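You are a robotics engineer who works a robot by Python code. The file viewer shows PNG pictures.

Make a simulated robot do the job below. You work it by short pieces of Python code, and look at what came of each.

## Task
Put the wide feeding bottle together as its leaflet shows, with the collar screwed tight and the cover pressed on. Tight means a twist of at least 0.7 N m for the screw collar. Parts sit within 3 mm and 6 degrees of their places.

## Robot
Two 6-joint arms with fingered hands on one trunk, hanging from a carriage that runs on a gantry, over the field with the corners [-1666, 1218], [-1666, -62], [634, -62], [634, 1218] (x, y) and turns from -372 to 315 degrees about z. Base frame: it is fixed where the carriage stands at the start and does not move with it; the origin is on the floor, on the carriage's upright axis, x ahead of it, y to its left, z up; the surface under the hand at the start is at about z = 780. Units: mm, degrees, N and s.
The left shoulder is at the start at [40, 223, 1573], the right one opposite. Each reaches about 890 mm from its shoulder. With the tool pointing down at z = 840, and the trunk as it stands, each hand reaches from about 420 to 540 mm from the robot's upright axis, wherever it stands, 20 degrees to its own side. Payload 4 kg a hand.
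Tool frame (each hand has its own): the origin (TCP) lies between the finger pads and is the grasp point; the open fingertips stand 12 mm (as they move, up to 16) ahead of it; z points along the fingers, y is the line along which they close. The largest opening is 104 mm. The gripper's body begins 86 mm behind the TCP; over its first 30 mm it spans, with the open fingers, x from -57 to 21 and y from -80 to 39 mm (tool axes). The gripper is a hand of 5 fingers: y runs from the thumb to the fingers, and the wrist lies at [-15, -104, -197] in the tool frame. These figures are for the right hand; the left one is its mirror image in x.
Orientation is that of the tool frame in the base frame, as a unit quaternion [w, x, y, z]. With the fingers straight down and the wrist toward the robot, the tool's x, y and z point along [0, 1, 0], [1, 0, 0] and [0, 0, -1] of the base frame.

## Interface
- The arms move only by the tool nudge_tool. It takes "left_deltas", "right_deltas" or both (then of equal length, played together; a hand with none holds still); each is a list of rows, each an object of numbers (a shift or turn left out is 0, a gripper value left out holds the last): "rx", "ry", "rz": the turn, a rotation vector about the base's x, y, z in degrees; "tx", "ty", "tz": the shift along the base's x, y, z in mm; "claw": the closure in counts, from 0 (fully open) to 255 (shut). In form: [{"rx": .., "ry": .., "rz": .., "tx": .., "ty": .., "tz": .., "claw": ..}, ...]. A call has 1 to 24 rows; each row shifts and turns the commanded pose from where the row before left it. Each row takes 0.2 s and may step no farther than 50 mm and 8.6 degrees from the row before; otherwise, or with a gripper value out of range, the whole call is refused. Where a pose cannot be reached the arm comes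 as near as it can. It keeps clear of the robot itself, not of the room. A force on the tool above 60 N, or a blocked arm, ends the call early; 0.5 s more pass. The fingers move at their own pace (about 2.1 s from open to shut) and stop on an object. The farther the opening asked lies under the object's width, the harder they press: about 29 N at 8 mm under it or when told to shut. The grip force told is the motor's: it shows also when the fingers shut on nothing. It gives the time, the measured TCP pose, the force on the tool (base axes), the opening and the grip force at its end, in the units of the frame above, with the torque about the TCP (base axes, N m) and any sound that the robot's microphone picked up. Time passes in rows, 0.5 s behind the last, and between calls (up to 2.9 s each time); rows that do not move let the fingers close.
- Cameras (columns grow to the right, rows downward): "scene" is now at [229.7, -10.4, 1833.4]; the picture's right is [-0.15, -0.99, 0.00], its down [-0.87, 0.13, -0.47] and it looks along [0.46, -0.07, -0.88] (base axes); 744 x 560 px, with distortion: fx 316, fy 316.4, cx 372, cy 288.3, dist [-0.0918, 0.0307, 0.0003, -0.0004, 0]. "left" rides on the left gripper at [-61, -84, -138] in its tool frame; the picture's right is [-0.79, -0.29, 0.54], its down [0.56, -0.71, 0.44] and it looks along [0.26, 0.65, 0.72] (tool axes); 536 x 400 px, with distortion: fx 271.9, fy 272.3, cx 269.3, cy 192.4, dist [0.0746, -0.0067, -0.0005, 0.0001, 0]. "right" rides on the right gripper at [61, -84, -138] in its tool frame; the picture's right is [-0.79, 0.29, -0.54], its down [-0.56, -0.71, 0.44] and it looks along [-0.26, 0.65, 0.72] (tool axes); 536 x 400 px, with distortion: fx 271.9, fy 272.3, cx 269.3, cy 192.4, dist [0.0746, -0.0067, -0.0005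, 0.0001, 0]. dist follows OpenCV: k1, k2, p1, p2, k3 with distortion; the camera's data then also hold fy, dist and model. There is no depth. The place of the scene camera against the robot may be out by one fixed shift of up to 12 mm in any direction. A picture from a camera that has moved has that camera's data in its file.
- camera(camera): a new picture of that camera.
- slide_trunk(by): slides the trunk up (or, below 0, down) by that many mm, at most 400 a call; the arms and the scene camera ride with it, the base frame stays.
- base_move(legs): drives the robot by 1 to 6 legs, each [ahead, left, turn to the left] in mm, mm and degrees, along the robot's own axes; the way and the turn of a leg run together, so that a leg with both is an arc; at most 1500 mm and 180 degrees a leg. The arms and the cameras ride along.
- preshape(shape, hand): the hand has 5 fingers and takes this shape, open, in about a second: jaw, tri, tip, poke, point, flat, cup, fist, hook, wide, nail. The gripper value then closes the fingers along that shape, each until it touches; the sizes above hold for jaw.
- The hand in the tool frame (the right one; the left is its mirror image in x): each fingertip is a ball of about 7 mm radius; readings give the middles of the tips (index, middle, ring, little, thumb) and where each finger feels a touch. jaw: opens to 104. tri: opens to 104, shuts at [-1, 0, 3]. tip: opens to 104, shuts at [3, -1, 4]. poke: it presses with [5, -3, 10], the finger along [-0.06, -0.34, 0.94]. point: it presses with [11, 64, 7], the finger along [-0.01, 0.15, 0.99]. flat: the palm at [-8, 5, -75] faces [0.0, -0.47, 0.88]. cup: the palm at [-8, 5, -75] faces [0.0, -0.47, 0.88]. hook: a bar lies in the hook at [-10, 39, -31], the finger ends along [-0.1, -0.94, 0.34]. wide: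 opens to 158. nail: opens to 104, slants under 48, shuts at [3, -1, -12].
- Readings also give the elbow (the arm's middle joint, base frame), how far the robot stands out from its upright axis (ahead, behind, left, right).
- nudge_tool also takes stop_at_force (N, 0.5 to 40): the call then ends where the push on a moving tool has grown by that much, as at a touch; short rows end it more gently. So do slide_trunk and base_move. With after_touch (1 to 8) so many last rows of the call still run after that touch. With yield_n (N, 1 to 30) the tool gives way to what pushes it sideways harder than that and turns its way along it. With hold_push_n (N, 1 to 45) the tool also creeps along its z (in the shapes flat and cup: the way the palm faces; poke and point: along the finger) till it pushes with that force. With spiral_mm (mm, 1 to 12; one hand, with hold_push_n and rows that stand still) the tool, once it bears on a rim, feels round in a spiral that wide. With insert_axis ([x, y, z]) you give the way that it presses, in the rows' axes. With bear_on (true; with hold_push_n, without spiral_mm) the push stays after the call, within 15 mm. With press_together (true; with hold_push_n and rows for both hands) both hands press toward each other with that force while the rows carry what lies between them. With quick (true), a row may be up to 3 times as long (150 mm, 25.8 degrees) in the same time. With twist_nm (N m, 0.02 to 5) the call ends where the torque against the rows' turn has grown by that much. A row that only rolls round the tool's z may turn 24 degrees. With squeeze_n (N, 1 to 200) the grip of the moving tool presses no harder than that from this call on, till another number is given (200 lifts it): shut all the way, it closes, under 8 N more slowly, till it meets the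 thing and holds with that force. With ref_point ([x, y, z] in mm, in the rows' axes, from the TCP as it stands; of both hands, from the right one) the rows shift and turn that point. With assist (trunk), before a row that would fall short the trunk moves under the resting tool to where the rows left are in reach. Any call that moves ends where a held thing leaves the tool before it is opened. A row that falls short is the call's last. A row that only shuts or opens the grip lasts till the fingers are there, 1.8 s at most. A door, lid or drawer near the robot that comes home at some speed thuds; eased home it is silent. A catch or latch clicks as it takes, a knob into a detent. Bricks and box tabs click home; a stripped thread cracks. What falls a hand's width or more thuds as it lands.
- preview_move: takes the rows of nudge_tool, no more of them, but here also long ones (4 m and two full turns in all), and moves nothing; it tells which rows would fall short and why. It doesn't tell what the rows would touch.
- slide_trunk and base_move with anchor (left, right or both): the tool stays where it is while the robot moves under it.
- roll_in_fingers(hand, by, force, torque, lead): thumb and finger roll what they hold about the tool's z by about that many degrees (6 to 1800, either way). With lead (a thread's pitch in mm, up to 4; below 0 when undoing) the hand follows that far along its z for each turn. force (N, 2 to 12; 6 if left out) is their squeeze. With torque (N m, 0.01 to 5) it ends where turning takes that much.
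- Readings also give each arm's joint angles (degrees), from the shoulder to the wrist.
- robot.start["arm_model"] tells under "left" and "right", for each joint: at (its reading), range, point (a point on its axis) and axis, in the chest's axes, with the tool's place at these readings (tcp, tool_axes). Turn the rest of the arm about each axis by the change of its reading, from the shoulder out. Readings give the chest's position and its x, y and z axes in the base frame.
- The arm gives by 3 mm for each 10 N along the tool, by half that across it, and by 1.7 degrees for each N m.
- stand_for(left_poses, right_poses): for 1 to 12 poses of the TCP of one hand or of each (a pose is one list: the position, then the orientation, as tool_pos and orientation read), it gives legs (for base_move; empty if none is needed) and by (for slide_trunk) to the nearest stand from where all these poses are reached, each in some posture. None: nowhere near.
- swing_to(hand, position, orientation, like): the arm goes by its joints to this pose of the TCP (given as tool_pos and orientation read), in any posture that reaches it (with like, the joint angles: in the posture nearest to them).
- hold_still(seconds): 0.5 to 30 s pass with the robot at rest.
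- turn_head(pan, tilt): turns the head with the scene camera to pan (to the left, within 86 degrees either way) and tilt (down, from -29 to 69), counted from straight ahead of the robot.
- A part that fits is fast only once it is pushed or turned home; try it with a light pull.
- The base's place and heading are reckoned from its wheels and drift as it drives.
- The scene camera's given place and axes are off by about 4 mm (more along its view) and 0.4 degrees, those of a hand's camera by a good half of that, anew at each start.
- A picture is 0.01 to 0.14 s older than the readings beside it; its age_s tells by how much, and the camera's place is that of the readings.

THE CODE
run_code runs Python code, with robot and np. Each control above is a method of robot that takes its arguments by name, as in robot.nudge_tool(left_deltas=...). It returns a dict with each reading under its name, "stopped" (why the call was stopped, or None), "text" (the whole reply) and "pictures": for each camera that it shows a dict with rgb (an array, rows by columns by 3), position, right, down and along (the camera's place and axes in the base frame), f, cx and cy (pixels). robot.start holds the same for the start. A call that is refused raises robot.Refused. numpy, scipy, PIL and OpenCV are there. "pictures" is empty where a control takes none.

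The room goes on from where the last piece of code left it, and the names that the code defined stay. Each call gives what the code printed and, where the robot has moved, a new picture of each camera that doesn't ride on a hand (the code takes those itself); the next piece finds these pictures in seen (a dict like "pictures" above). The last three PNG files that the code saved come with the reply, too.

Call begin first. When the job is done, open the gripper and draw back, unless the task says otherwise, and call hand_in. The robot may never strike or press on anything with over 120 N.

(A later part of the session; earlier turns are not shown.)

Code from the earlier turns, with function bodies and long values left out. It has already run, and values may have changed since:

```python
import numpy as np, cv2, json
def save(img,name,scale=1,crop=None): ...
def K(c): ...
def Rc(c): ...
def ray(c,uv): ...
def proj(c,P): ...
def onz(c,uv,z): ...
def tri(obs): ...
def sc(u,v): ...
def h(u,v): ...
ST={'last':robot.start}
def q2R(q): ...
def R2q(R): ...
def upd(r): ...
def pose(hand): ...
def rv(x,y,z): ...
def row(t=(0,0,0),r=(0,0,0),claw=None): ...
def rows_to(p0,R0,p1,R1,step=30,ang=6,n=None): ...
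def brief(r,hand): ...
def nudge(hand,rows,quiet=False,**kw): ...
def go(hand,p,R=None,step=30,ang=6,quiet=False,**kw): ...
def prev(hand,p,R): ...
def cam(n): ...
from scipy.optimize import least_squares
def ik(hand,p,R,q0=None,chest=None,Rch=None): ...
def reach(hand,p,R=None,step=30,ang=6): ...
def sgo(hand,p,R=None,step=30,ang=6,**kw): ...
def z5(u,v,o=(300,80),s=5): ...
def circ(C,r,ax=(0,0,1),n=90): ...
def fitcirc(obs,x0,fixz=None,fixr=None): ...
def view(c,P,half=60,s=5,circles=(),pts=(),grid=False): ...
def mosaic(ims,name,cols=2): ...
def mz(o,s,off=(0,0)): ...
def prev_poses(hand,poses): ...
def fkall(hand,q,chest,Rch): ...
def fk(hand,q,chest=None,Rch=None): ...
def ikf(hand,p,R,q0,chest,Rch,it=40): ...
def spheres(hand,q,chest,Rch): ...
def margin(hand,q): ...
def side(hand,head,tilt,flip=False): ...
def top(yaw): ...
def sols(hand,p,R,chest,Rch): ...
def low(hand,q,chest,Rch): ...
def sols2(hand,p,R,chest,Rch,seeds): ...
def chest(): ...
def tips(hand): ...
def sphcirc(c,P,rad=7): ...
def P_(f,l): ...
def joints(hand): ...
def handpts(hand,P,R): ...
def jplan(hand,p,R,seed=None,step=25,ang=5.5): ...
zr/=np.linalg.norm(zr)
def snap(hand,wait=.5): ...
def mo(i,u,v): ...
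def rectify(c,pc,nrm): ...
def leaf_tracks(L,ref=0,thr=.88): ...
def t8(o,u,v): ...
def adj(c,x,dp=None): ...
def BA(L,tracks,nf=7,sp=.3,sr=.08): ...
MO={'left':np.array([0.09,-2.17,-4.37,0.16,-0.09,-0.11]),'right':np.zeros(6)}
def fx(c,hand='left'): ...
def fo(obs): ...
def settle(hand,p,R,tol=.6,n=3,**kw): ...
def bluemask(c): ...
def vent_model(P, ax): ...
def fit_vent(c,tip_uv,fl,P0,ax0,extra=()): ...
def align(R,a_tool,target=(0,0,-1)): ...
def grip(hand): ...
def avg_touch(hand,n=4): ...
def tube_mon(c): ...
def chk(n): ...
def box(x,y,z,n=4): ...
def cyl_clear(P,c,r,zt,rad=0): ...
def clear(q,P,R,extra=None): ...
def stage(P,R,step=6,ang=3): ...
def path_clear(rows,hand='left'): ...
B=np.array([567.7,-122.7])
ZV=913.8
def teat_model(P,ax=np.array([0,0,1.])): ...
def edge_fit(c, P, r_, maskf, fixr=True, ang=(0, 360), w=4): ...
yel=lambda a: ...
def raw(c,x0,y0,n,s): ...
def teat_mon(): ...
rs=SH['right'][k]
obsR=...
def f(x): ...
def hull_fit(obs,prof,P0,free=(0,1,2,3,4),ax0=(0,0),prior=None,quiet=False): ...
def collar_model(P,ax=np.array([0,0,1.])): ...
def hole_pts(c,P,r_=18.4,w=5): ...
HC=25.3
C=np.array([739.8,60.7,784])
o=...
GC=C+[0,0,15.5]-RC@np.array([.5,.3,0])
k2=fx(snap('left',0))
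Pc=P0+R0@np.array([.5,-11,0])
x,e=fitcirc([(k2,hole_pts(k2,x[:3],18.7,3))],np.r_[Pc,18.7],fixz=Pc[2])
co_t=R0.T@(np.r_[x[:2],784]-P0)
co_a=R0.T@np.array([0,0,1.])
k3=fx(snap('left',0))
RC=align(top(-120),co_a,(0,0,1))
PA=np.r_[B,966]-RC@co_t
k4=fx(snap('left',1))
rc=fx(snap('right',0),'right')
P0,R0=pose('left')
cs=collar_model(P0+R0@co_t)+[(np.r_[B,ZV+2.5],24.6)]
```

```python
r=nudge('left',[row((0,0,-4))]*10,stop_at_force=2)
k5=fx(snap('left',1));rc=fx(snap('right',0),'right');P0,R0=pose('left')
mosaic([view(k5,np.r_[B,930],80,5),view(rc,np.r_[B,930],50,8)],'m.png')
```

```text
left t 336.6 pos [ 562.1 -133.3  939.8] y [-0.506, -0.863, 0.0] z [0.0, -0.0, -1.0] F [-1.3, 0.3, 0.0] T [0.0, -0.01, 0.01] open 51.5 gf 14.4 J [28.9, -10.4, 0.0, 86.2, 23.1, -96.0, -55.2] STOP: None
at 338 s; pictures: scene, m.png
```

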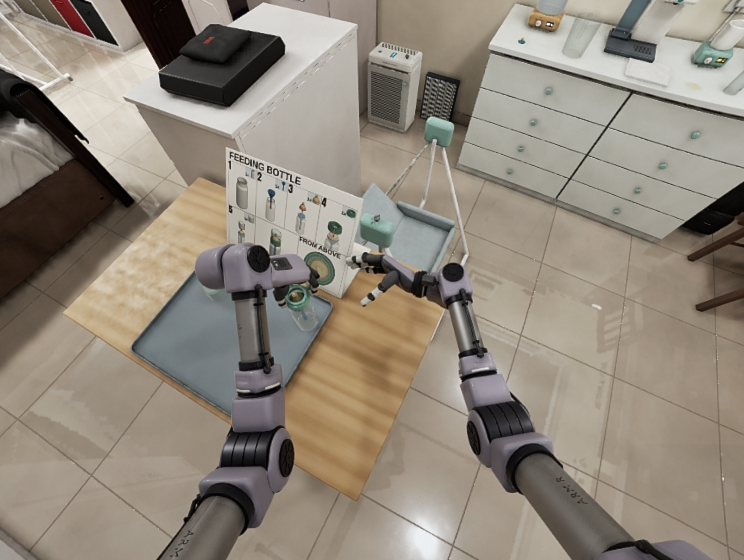

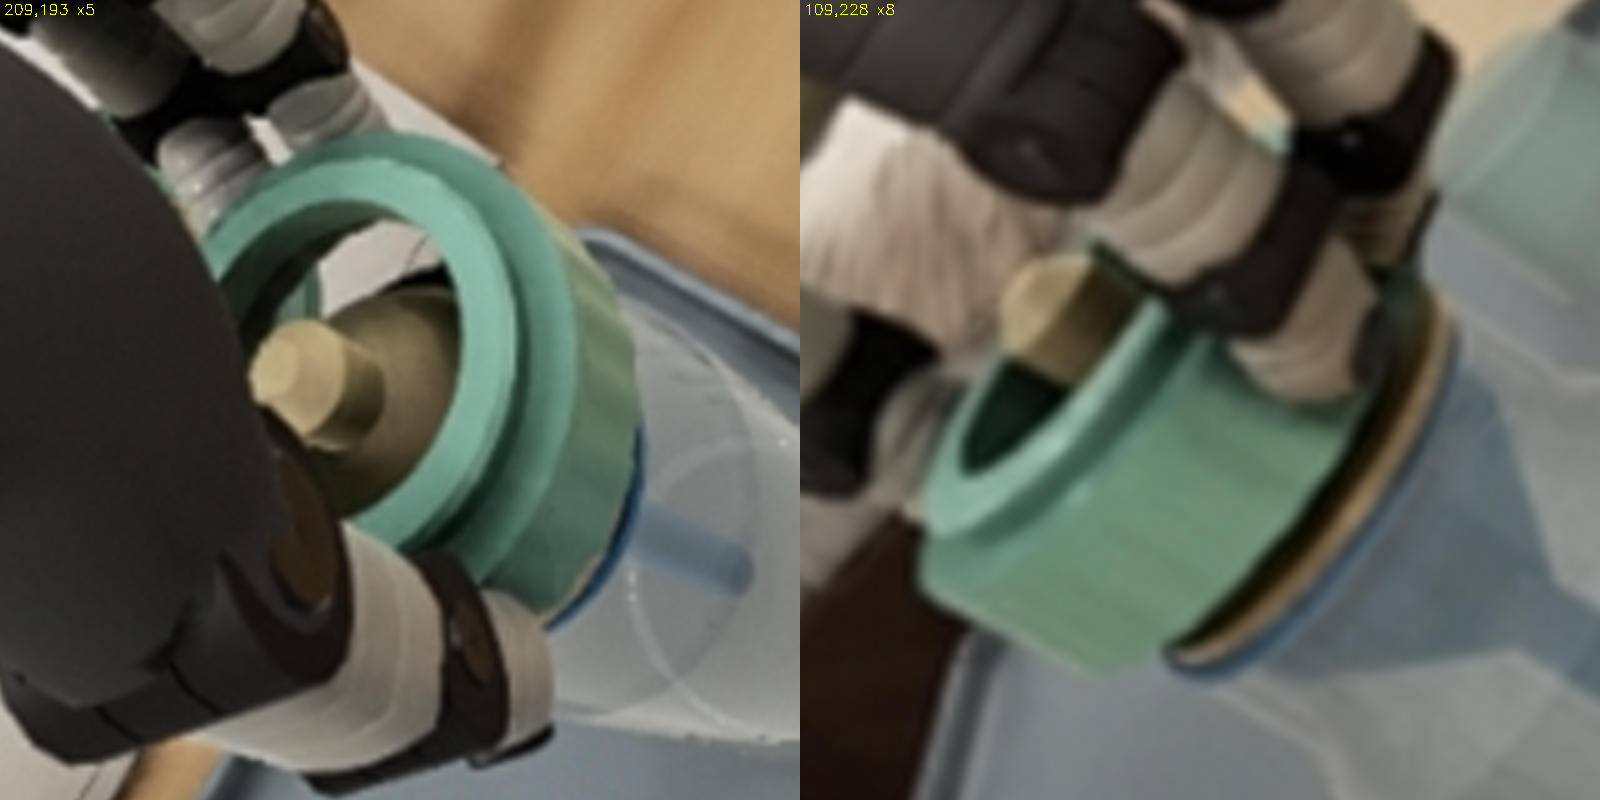

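```python
def mc_fit(obs,P0,free=(0,1,2,3,4),extra=0):
    x0=np.r_[P0,0,0].astype(float)
    def unp(y):
        x=x0.copy();x[list(free)]=y;ax=np.array([np.radians(x[3]),np.radians(x[4]),1]);return x,ax/np.linalg.norm(ax)
    def f(y):
        x,ax=unp(y);res=[]
        for c,(h_,r_),pts in obs:
            uv=proj(c,circ(x[:3]+ax*h_,r_,ax,180));E=np.roll(uv,-1,0)-uv
            for p in pts:
                d=np.array(p)-uv;t=np.clip((d*E).sum(1)/(E*E).sum(1),0,1);dd=np.linalg.norm(d-t[:,None]*E,axis=1);k=dd.argmin()
                res.append(dd[k]*np.sign(d[k,0]*E[k,1]-d[k,1]*E[k,0]))
        return res
    o=least_squares(f,x0[list(free)],jac='3-point');x,ax=unp(o.x)
    print('fit',x,'rms',round(float(np.sqrt(np.mean(o.fun**2))),2));return x[:3],ax
A=mz((209,193),5);Ar=mz((109,228),8,(800,0))
obs=[(k5,(HC,18.7),P_(A,[(230,275),(280,222),(350,199),(415,222),(452,280),(463,350),(445,425),(400,485),(355,516)])),
(k5,(HC,23.4),P_(A,[(215,232),(280,180),(360,160),(440,180),(495,245),(517,335),(500,430),(455,500)])),
(k5,(0,29.2),P_(A,[(632,340),(640,410),(628,490),(595,558),(560,600)])),
(rc,(HC,18.7),P_(Ar,[(1000,360),(975,410),(962,465),(985,472),(1040,425),(1100,365),(1140,305)])),
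(rc,(0,29.2),P_(Ar,[(1110,672),(1160,652),(1240,575),(1310,490),(1360,410)]))]
Pc,ac=mc_fit(obs,P0+R0@co_t)
Pd,_=mc_fit([(k5,(-1.5,24.6),P_(A,[(646,440),(642,490),(615,565),(580,608)])),(rc,(-1.5,24.6),P_(Ar,[(1460,350),(1435,420),(1380,510),(1300,610),(1230,672),(1190,679)]))],np.r_[B,ZV],free=(0,1))
tt,e=tri([(k5,A(279,372)),(rc,Ar(1030,290))]);print('teat tip',tt,e)
cs=collar_model(Pc,ac)+[(Pd+[0,0,-1.5],24.6)]
mosaic([view(k5,np.r_[B,930],80,5,cs,[tt]),view(rc,np.r_[B,930],50,8,cs,[tt])],'m.png')
```

```text
fit [ 566.9 -124.2  923.7   -1.3    2. ] rms 0.75
fit [ 568.8 -121.5  913.8    0.     0. ] rms 0.4
teat tip [ 570.5 -122.8  954.6] [array([0.3, 0. ]), array([ 0. , -0.2])]
at 338 s; pictures: m.png
```

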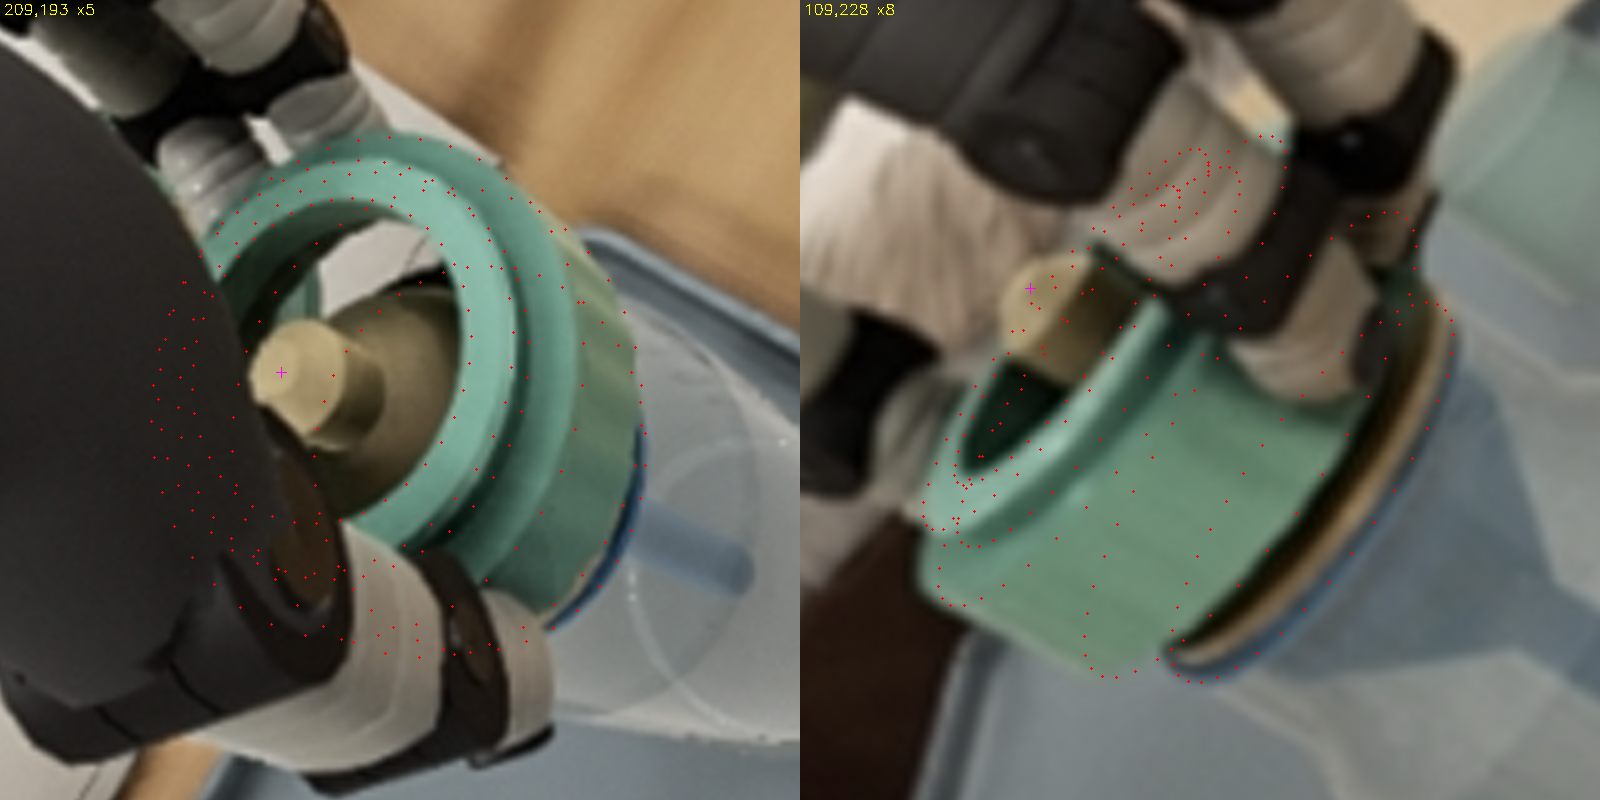

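```python
for hc in (25.3,26.5,27.5,28.5,29.5):
    ob=[(c,(hc if hr_[0]>1 else 0,hr_[1]),p) for c,hr_,p in obs];print(hc,end=' ');Pq,aq=mc_fit(ob,P0+R0@co_t)
```

```text
25.3 fit [ 566.9 -124.2  923.7   -1.3    2. ] rms 0.75
26.5 fit [ 567.  -124.5  922.8   -1.2    2.8] rms 0.87
27.5 fit [ 567.  -124.7  922.1   -1.     3.3] rms 1.06
28.5 fit [ 567.  -124.9  921.4   -0.9    3.7] rms 1.31
29.5 fit [ 567.2 -124.9  920.9   -1.1    4. ] rms 1.58
at 338 s; pictures: none, as the robot has not moved
```

```python
r=nudge('left',[row((1.25,.95,0))]*2+[row((0,0,-2))]*2+[row()],stop_at_force=2)
k6=fx(snap('left',1));rc=fx(snap('right',0),'right');P1,R1=pose('left');print(P1-P0)
cs=collar_model(Pc+[2.5,1.9,-4],ac)+[(Pd+[0,0,-1.5],24.6)]
mosaic([view(k6,np.r_[B,930],80,5),view(rc,np.r_[B,930],50,8)],'m.png')
```

```text
left t 338.8 pos [ 564.1 -129.4  935.7] y [-0.506, -0.863, 0.0] z [0.0, -0.0, -1.0] F [-0.3, -0.7, 0.3] T [-0.02, 0.02, 0.01] open 51.5 gf 13.9 J [28.6, -9.9, 0.0, 86.1, 23.5, -95.7, -55.4] STOP: None
[ 2.2  3.7 -4.5]
at 340 s; pictures: scene, m.png
```

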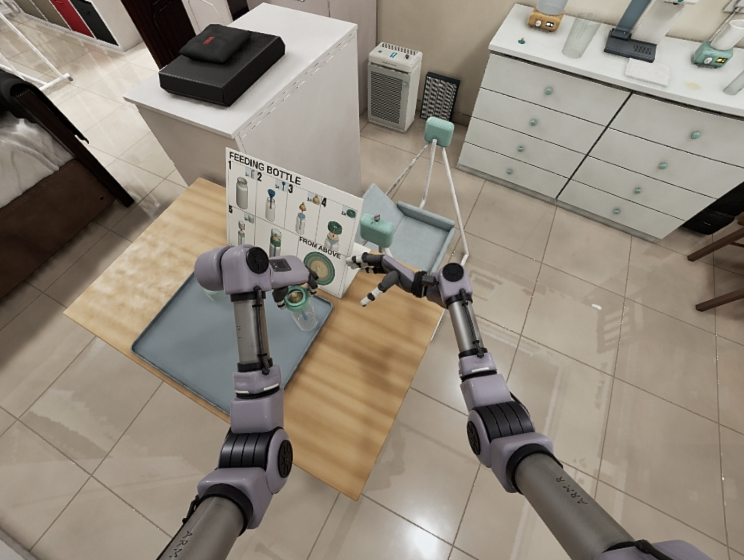

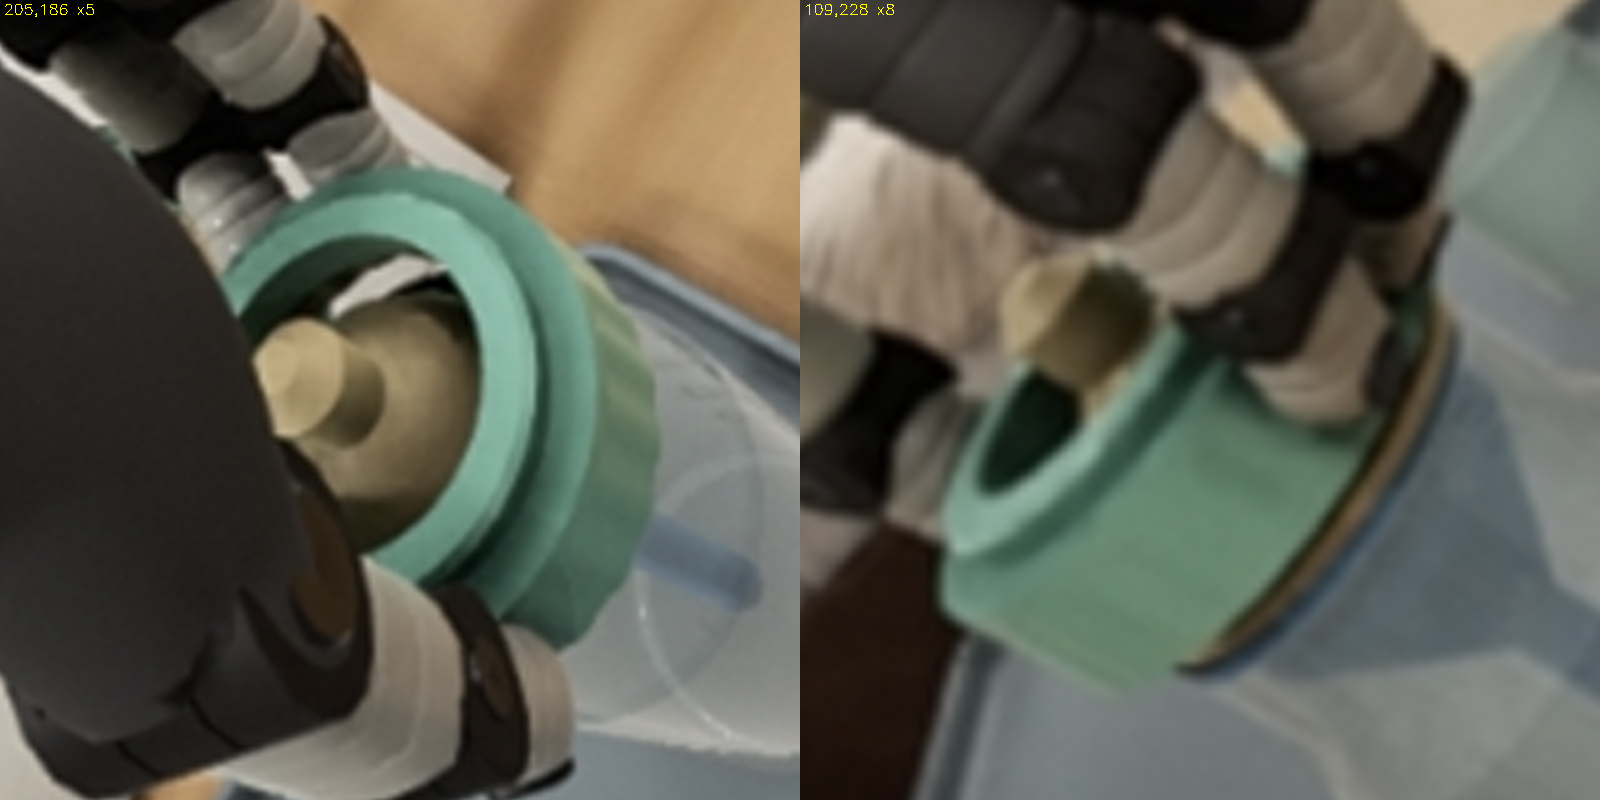

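```python
A6=mz((205,186),5)
ob=[(k6,o[1],o[2]) for o in obs[:3]]+[(rc,(HC,18.7),P_(Ar,[(1025,375),(992,430),(978,485),(1000,494),(1060,448),(1120,385),(1160,325)])),
(rc,(0,29.2),P_(Ar,[(1130,694),(1180,668),(1260,592),(1330,505),(1385,420)]))]
Pc,ac=mc_fit(ob,P1+R1@co_t)
tt,e=tri([(k6,A6(277,367)),(rc,Ar(1030,290))]);print('teat tip',tt,e)
print('collar mid',Pc+ac*12,'teat - collar',tt-(Pc+ac*12))
```

```text
fit [ 569.4 -121.9  919.6   -1.4    1.7] rms 0.72
teat tip [ 570.3 -122.9  954.7] [array([0.4, 0. ]), array([-0. , -0.2])]
collar mid [ 569.1 -121.5  931.6] teat - collar [ 1.2 -1.4 23.1]
at 340 s; pictures: none, as the robot has not moved
```

```python
def heard(r): print([l for l in r['text'].split('\n') if 'heard' in l or 'stopped' in l])
r=nudge('left',[row((.3,-.4,-1))]+[row((0,0,-1.2))]*23,stop_at_force=3);heard(r)
r=upd(robot.hold_still(seconds=1));print(r['left_mean force'],r['left_tool_pos'])
k7=fx(snap('left',0));rc=fx(snap('right',0),'right')
mosaic([view(k7,np.r_[B,915],80,5),view(rc,np.r_[B,915],50,8)],'m.png')
```

```text
left t 343.4 pos [ 564.5 -132.3  921.9] y [-0.506, -0.863, 0.001] z [-0.002, 0.001, -1.0] F [0.6, 0.7, 1.3] T [-0.01, -0.02, -0.01] open 50.8 gf 14.5 J [28.3, -9.7, 0.0, 84.0, 23.7, -93.4, -56.5] STOP: stopped in row 15 (left hand): the force on the tool changed by as much as was asked; the commanded pose now lies on the row's line, as far along as the tool got
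["stopped in row 15 (left hand): the force on the tool changed by as much as was asked; the commanded pose now lies on the row's line, as far along as the tool got"]
[-0.13, 0.15, 1.04] [564.5, -132.3, 921.9]
at 344 s; pictures: scene, m.png
```

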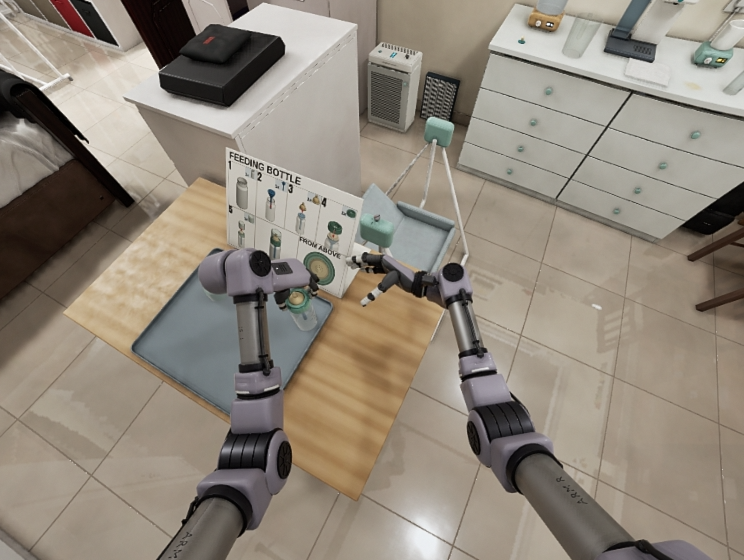

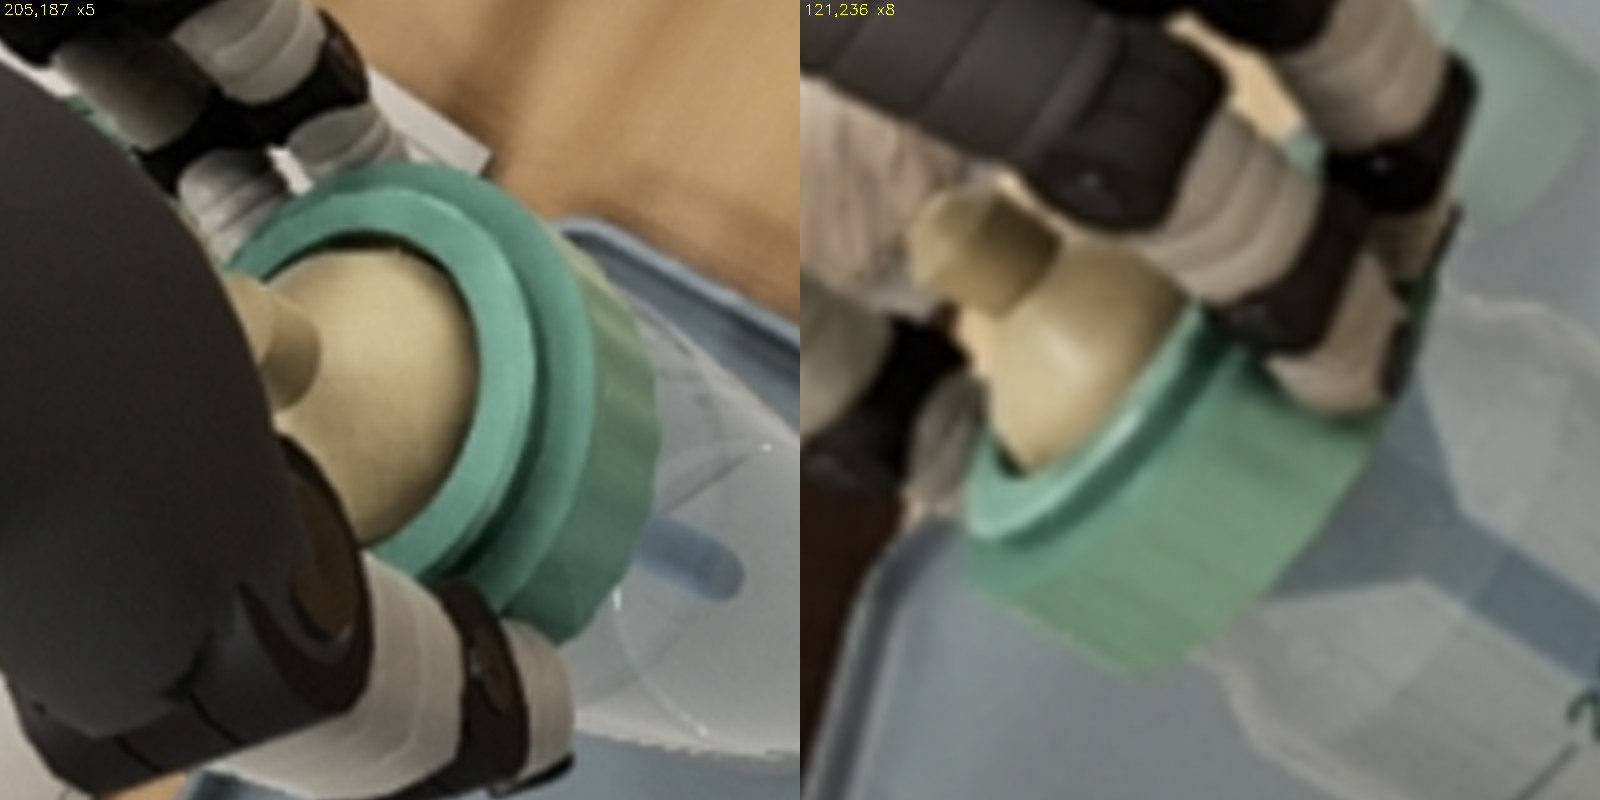

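```python
rc0=rc
P0,R0=pose('left')
r=nudge('left',[row()]*6,hold_push_n=6);heard(r);print(r.get('left_mean force'))
P0,R0=pose('left');rp=R0@np.array([.3,-9.8,0])
print(robot.preview_move(left_deltas=[row(r=(0,0,-5))]*10)['text'].split('\n')[0])
r=nudge('left',[row(r=(0,0,-3))]*16,hold_push_n=6,ref_point=[float(v) for v in rp],twist_nm=.3);heard(r);grip('left')
k8=fx(snap('left',.5));rc=fx(snap('right',0),'right')
mosaic([view(rc0,np.r_[B,890],80,5),view(rc,np.r_[B,890],80,5)],'m.png')
```

```text
left t 345.8 pos [ 565.9 -131.5  921.3] y [-0.504, -0.864, 0.002] z [-0.001, -0.002, -1.0] F [-0.2, 1.0, 5.0] T [0.0, 0.03, 0.02] open 51.0 gf 14.0 J [28.2, -9.7, 0.0, 83.9, 23.7, -93.2, -56.6] STOP: None
[]
[0.16, 0.43, 4.85]
every row is in reach
left t 349.3 pos [ 560.1 -126.5  921.5] y [-0.977, -0.211, 0.003] z [-0.002, -0.006, -1.0] F [0.1, 1.1, 6.3] T [0.02, -0.07, 0.03] open 50.9 gf 14.0 J [43.3, -8.2, 0.0, 58.9, 31.9, -110.8, -97.3] STOP: None
[]
  open 50.9 gf 14.0 touch [[-7.3, 17.5, 4.3], [7.8, 17.2, 3.2], None, None, [0.6, -39.9, 2.3]] tips [[-7.4, 21.2, 4.4], [9.7, 21.9, 2.7], [27.4, -4.7, -65.6], [43.0, -6.8, -70.7], [-0.2, -45.1, 3.3]]
at 350 s; pictures: scene, m.png
```

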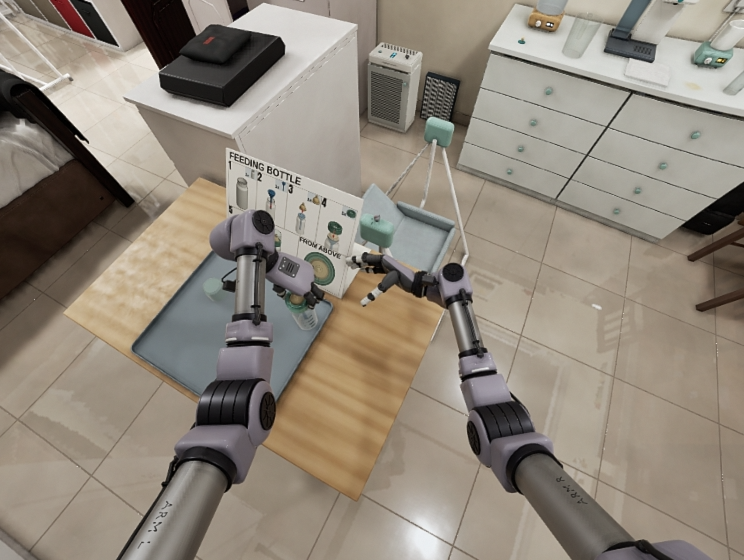

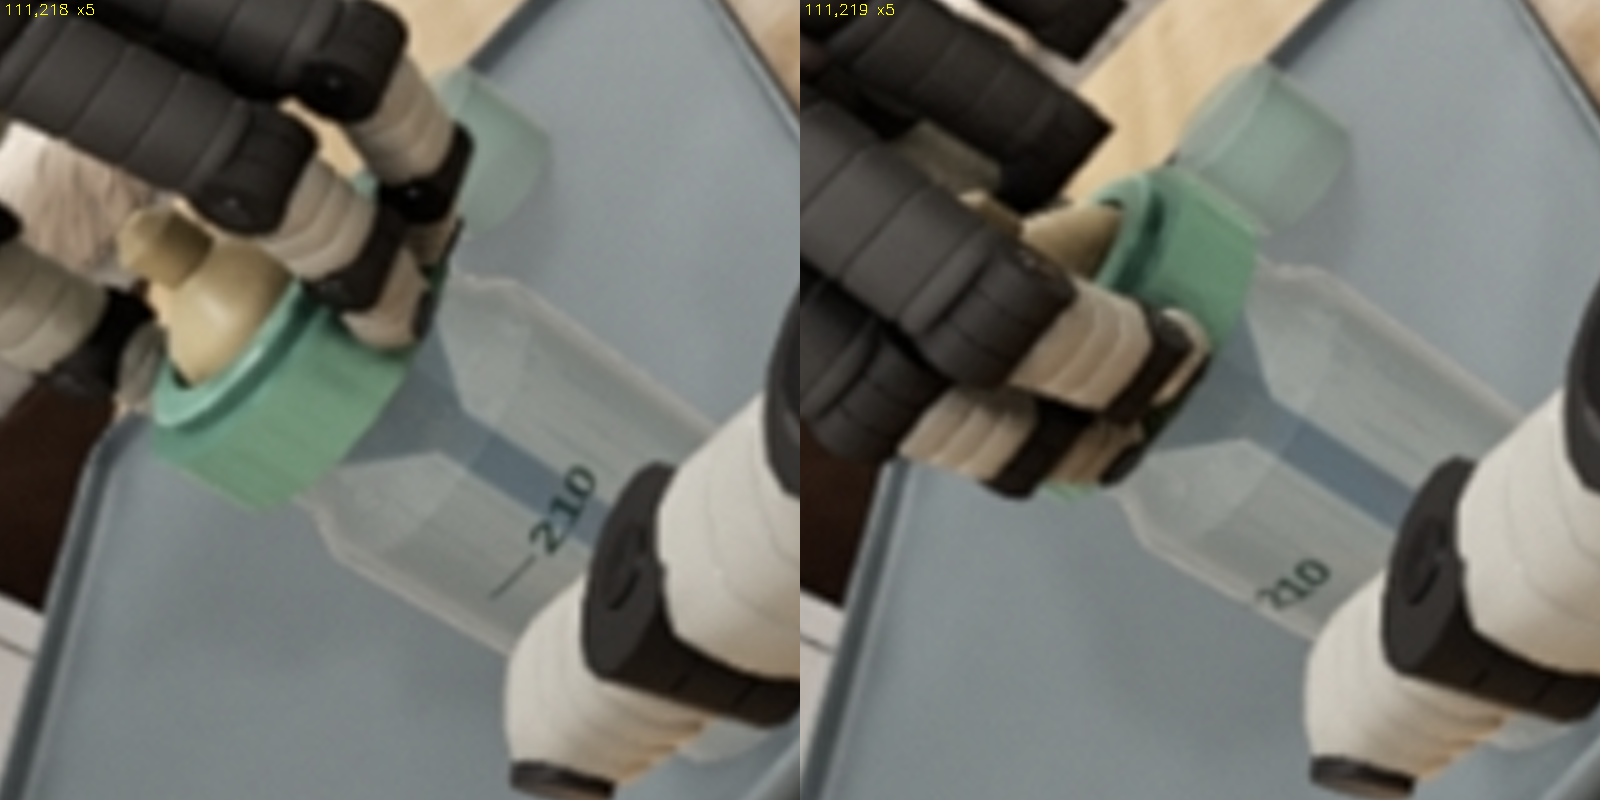

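```python
P0,R0=pose('left');Bc=(P0+R0@np.array([.3,-9.8,0]))[:2];print(Bc)
Bc=np.array([569.3,-124.2])
r=upd(robot.preshape(shape='tri',hand='right'));print(r['left_force'],r['left_tool_pos'])
r=nudge('right',[row(claw=20),row()],True)
Rh=side('right',45,12);GH=np.r_[Bc,854]-Rh@np.array([0,0,1.5])
c_,Rc0=chest();q,e=ikf('right',GH,Rh,joints('right'),c_,Rc0);print(q,e,margin('right',q),low('right',q,c_,Rc0))
sgo('right',GH-75*zr+[0,0,20],Rh,step=15)
h1_=fx(snap('right',1),'right');sn=cam('scene')
cs=[(np.r_[Bc,784],29.5),(np.r_[Bc,880],29.5),(np.r_[Bc,904.5],29.3)]
mosaic([view(h1_,np.r_[Bc,870],133,3,cs)],'m.png',1);save(sn['rgb'],'s.png',5,(230,230,430,380))
```

```text
[ 569.6 -124.7]
[0.4, 0.6, 5.9] [560.0, -126.5, 921.6]
[ 32.1 -11.6   0.   36.2  83.7 -51.6 -26.3] 0.16055063515996273 10.022445093028846 828.8806060202526
right t 353.7 pos [ 515.8 -179.8  874.2] y [0.705, -0.709, 0.004] z [0.695, 0.69, -0.205] F [0.3, 0.8, -0.1] T [0.0, -0.03, -0.05] open 95.0 gf 0.1 J [28.1, -5.4, 0.0, 49.1, 82.0, -57.5, -16.4] STOP: None
at 355 s; pictures: scene, m.png, s.png
```

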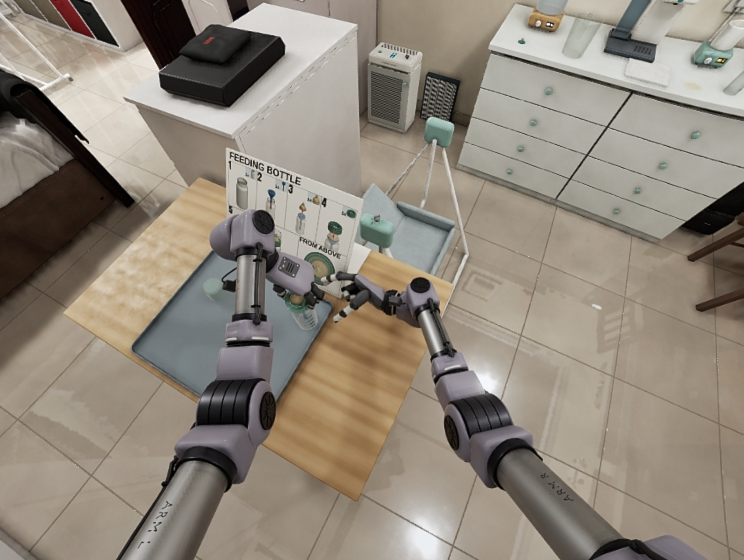

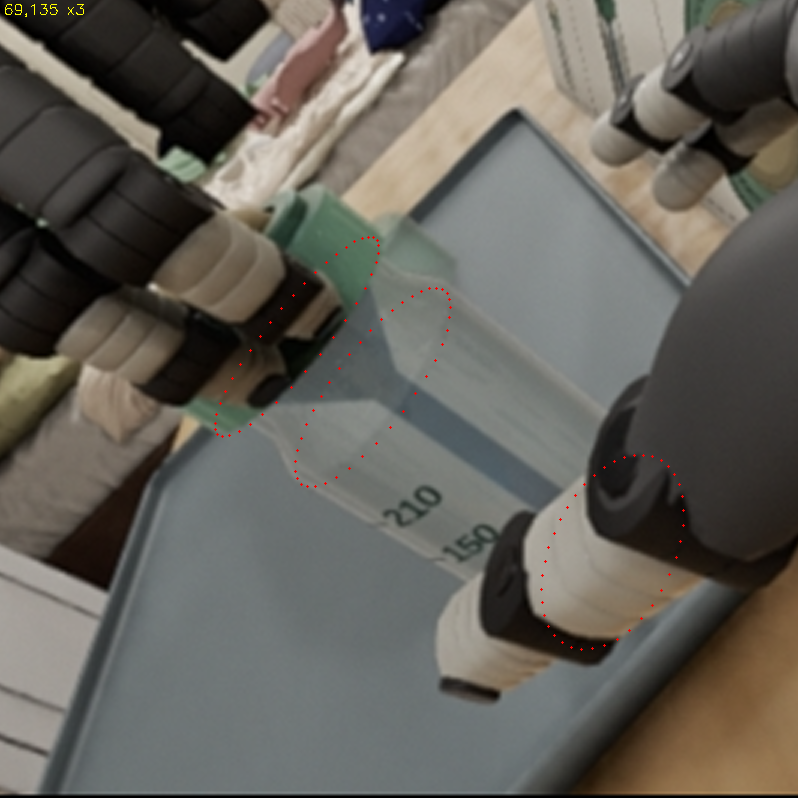

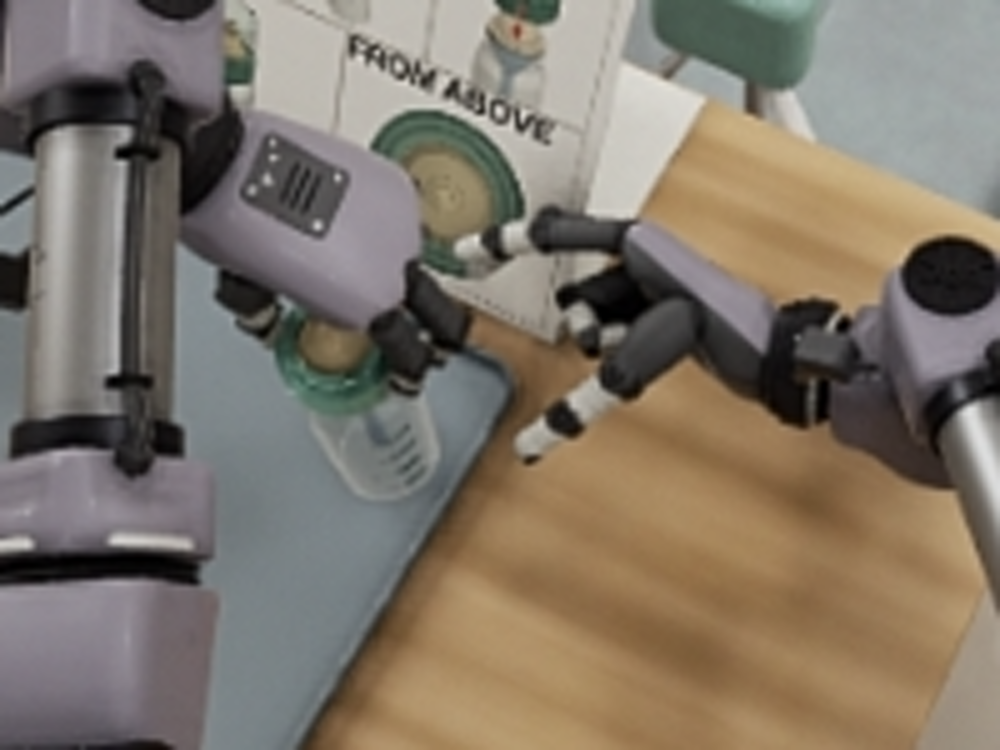

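```python
r=go('right',GH-35*zr+[0,0,4],Rh,step=8,stop_at_force=3);print(r['left_force'])
if not r['stopped']:
    upd(robot.hold_still(seconds=.6))
    r=go('right',GH,Rh,step=5,stop_at_force=2.5);print(r['left_force'])
r=upd(robot.hold_still(seconds=1));print(r['left_mean force'],r['right_mean force']);grip('right')
Pr,Rr=pose('right');print(Rr.T@(np.r_[Bc,854]-Pr))
r=nudge('right',[row(claw=92),row(),row()],True);grip('right');print(r['left_force'])
h2_=fx(snap('right',0),'right');sn=cam('scene');tp=tips('right')
mosaic([view(h2_,np.r_[Bc,870],133,3,cs)],'m.png',1);save(sn['rgb'],'s.png',5,(230,230,430,380))
```

```text
right t 356.9 pos [ 544.6 -148.2  858.4] y [0.706, -0.708, -0.008] z [0.691, 0.692, -0.21] F [-0.2, -0.6, -0.1] T [-0.02, -0.03, 0.0] open 95.0 gf 0.1 J [29.9, -9.0, 0.0, 42.4, 82.0, -54.2, -21.2] STOP: None
[0.3, 0.3, 5.8]
right t 359.3 pos [ 567.3 -125.5  855.4] y [0.713, -0.701, 0.004] z [0.686, 0.696, -0.213] F [0.0, -0.2, 0.5] T [0.02, -0.03, 0.01] open 95.0 gf 0.1 J [31.5, -11.6, 0.0, 37.8, 82.7, -52.0, -25.4] STOP: None
[0.6, 0.6, 6.8]
[0.21, -0.11, 5.81] [0.25, 0.08, 0.15]
  open 95.0 gf 0.2 touch None tips [[11.3, 54.7, 4.2], [-10.5, 54.7, 4.0], [-25.8, -7.3, -55.0], [-42.4, -9.8, -62.4], [0.0, -55.8, 3.1]]
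[-0.6  0.6  3.2]
  open 66.4 gf 0.1 touch None tips [[9.2, 40.4, 3.6], [-9.3, 40.3, 3.7], [-25.8, -7.3, -55.0], [-42.5, -9.8, -60.6], [-0.7, -41.5, 2.7]]
[0.0, 0.5, 5.0]
at 362 s; pictures: scene, m.png, s.png
```

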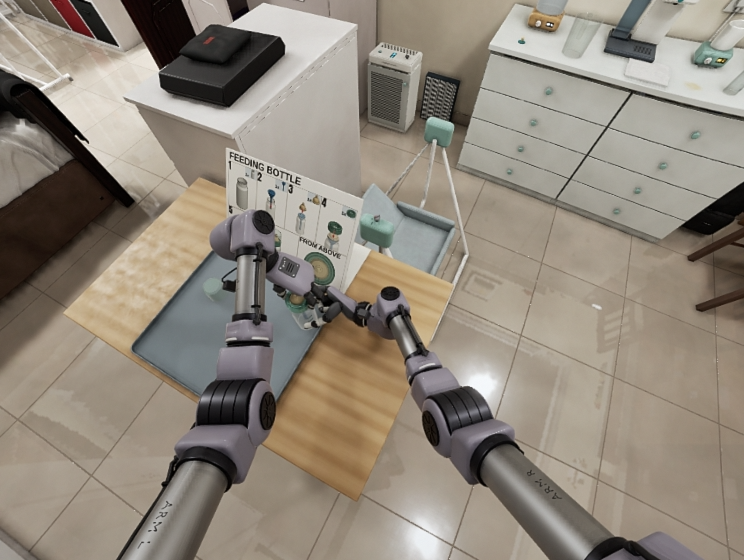

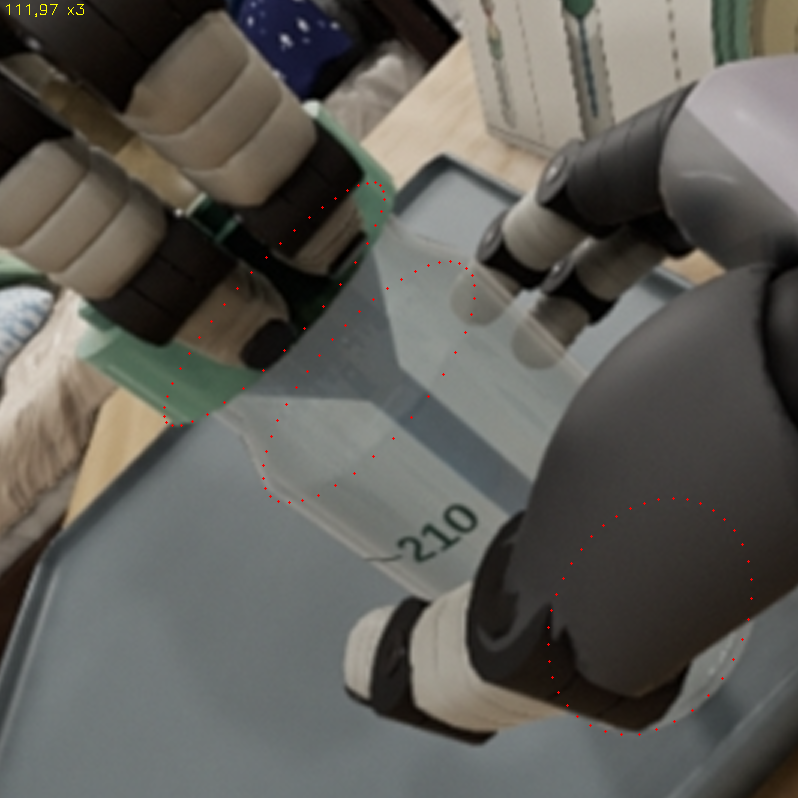

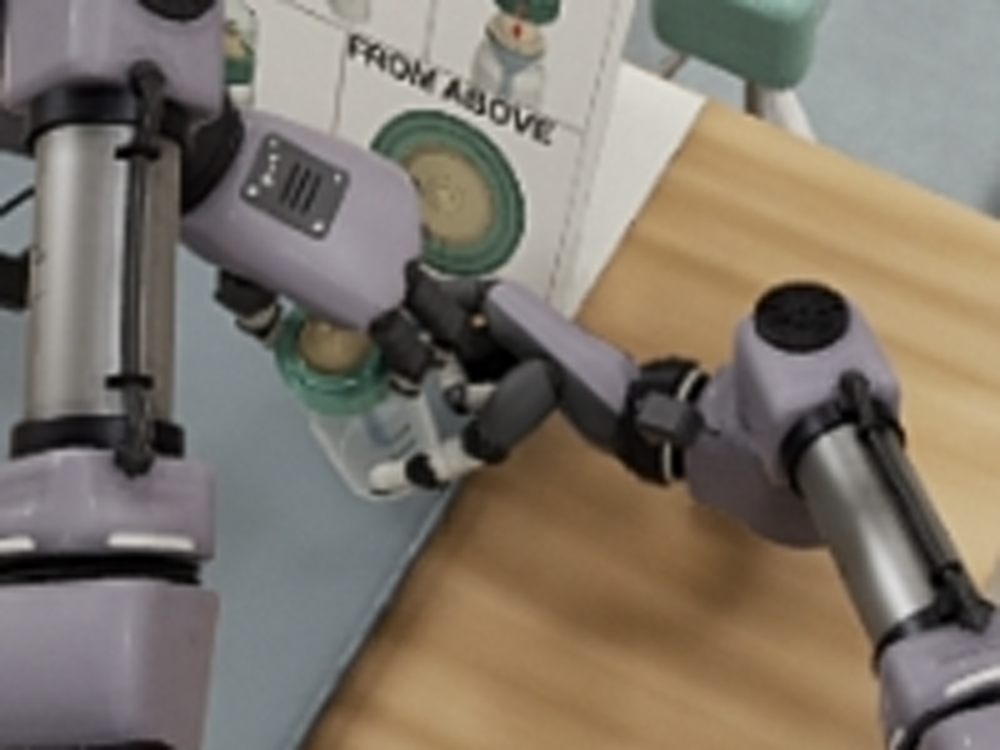

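```python
r=nudge('right',[row(zr*1.5),row()],True)
for cl in (106,116):
    r=nudge('right',[row(claw=cl),row(),row()],True,squeeze_n=10);grip('right');print(r['left_mean force'],r['right_mean force'])
r=nudge('right',[row(claw=255),row(),row(),row()],True,squeeze_n=10);grip('right');print(r['left_mean force'],r['right_mean force'])
r=nudge('right',[row(claw=255),row(),row(),row()],True,squeeze_n=200);avg_touch('right',2);r=ST['last'];print(r['left_mean force'],r['right_mean force'],r['left_finger_force']);heard(r)
h3_=fx(snap('right',0),'right')
mosaic([view(h3_,np.r_[Bc,870],133,3,cs)],'m.png',1)
```

```text
open 62.0 gf 0.0 touch [[9.1, 33.3, 4.4], [-9.3, 32.0, 4.2], None, None, None] tips [[8.7, 39.2, 4.5], [-10.4, 39.0, 4.3], [-25.8, -7.3, -55.0], [-42.0, -10.2, -62.1], [0.7, -39.2, 3.2]]
[-0.21, 0.2, 5.63] [0.85, -0.69, 0.05]
  open 59.2 gf 0.2 touch [[9.1, 32.5, 4.4], [-9.3, 31.2, 4.4], None, None, None] tips [[9.3, 37.0, 3.7], [-10.1, 36.7, 3.6], [-25.8, -7.3, -55.0], [-42.0, -10.2, -62.1], [-0.2, -37.0, 2.2]]
[-1.19, 1.17, 5.82] [2.52, -2.41, 0.31]
  open 54.5 gf 10.1 touch [[8.8, 32.7, 3.4], [-10.1, 32.7, 3.2], None, None, [0.0, -26.3, 3.6]] tips [[9.3, 37.0, 3.7], [-10.1, 36.7, 3.6], [-25.3, -6.8, -63.4], [-42.2, -9.3, -67.2], [0.5, -31.5, 3.6]]
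[-1.25, 1.65, 6.05] [1.66, -1.77, 0.84]
 gf 29.0 open 47.9 touch [[8.9, 33.0, 3.8], [-10.0, 32.3, 3.9], [nan, nan, nan], [nan, nan, nan], [-0.3, -26.0, 3.4]] tips [[9.3, 37.0, 3.7], [-9.8, 36.7, 3.9], [0.3, -30.3, 2.8]]
[-1.6, 1.41, 5.85] [1.61, -0.86, 1.82] 13.5
[]
at 369 s; pictures: scene, m.png
```

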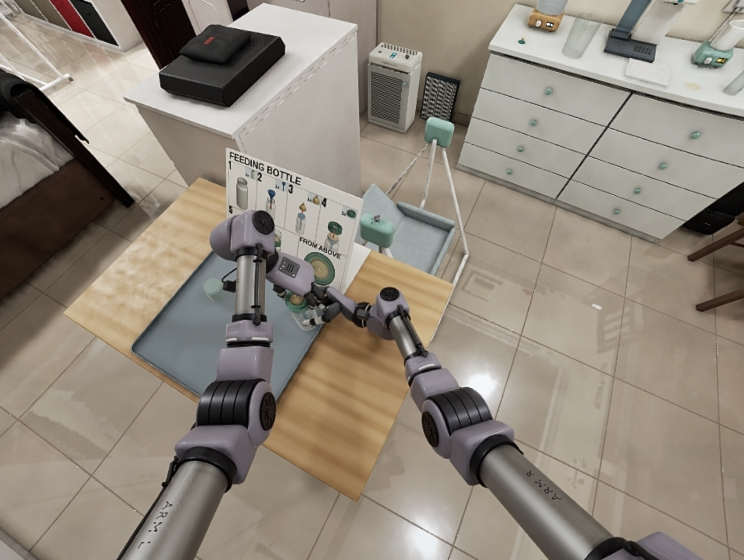

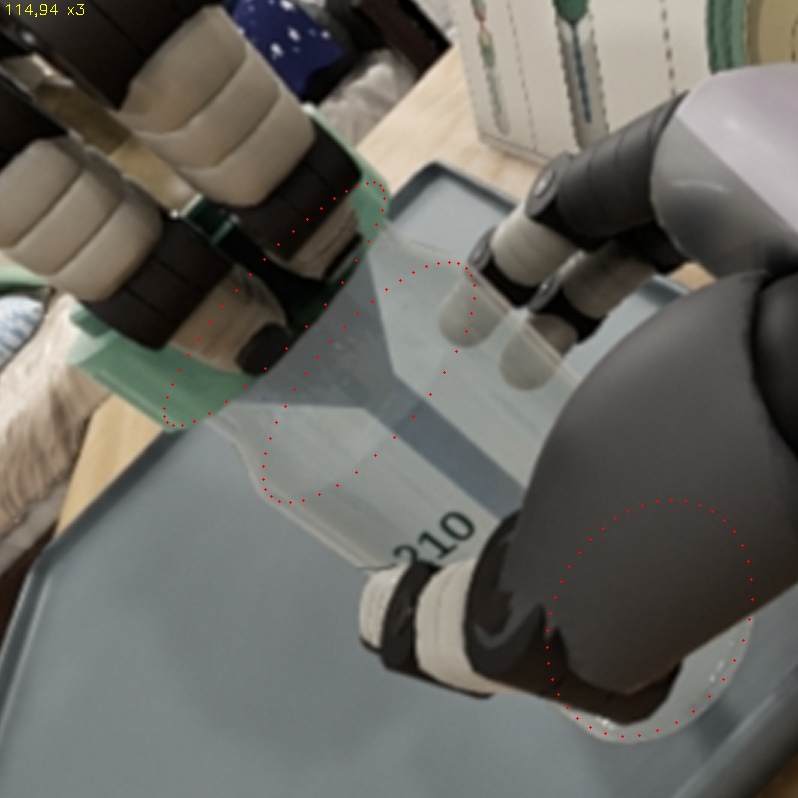

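```python
Pr,Rr=pose('right');r=nudge('right',[row(Rr[:,1]*.6),row(),row()],True);print(r['left_mean force'],r['right_mean force'])
P0,R0=pose('left');AX=(P0+R0@np.array([.3,-9.8,0]))[:2];print(AX,(Pr+Rr@np.array([0,3.3,3.5]))[:2])
r=nudge('left',[row(claw=55),row(),row()],True)
r=go('left',np.r_[AX,920],top(-168),step=4,quiet=True)
r=nudge('left',[row(claw=82),row()],True)
r=sgo('left',np.r_[AX,920],top(-110),ang=6)
def close_left(sq):
    r=nudge('left',[row(claw=108),row()],True,squeeze_n=10)
    r=nudge('left',[row(claw=255),row(),row()],True,squeeze_n=10)
    r=nudge('left',[row(claw=255),row(),row(),row()],True,squeeze_n=sq);grip('left');print('  F',r['left_mean force'],r['right_mean force'],'T',r['left_ft_torque'],r['right_ft_torque']);return r
r=close_left(18)
h4_=fx(snap('right',0),'right')
mosaic([view(h4_,np.r_[Bc,890],133,3,cs)],'m.png',1)
```

```text
[-0.51, 1.06, 6.04] [-0.2, -0.02, 3.36]
[ 569.4 -124.4] [ 571.7 -123.6]
left t 377.1 pos [ 570.3 -122.9  920. ] y [-0.339, -0.941, 0.004] z [-0.01, -0.0, -1.0] F [-0.3, -0.8, 1.0] T [0.02, -0.03, -0.01] open 68.8 gf 0.1 J [24.7, -10.2, 0.0, 88.6, 19.7, -89.8, -48.1] STOP: None
  open 50.6 gf 17.6 touch [[-8.0, 29.5, 3.6], [8.2, 28.9, 4.4], None, None, [-0.3, -28.2, 3.2]] tips [[-9.3, 32.7, 3.9], [9.9, 33.0, 4.2], [26.9, -5.0, -64.8], [43.4, -6.8, -71.1], [-0.1, -33.8, 2.6]]
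  F [0.2, 0.16, -0.1] [-0.18, 0.43, 3.8] T [0.05, 0.0, 0.02] [-0.03, -0.02, -0.04]
at 381 s; pictures: scene, m.png
```

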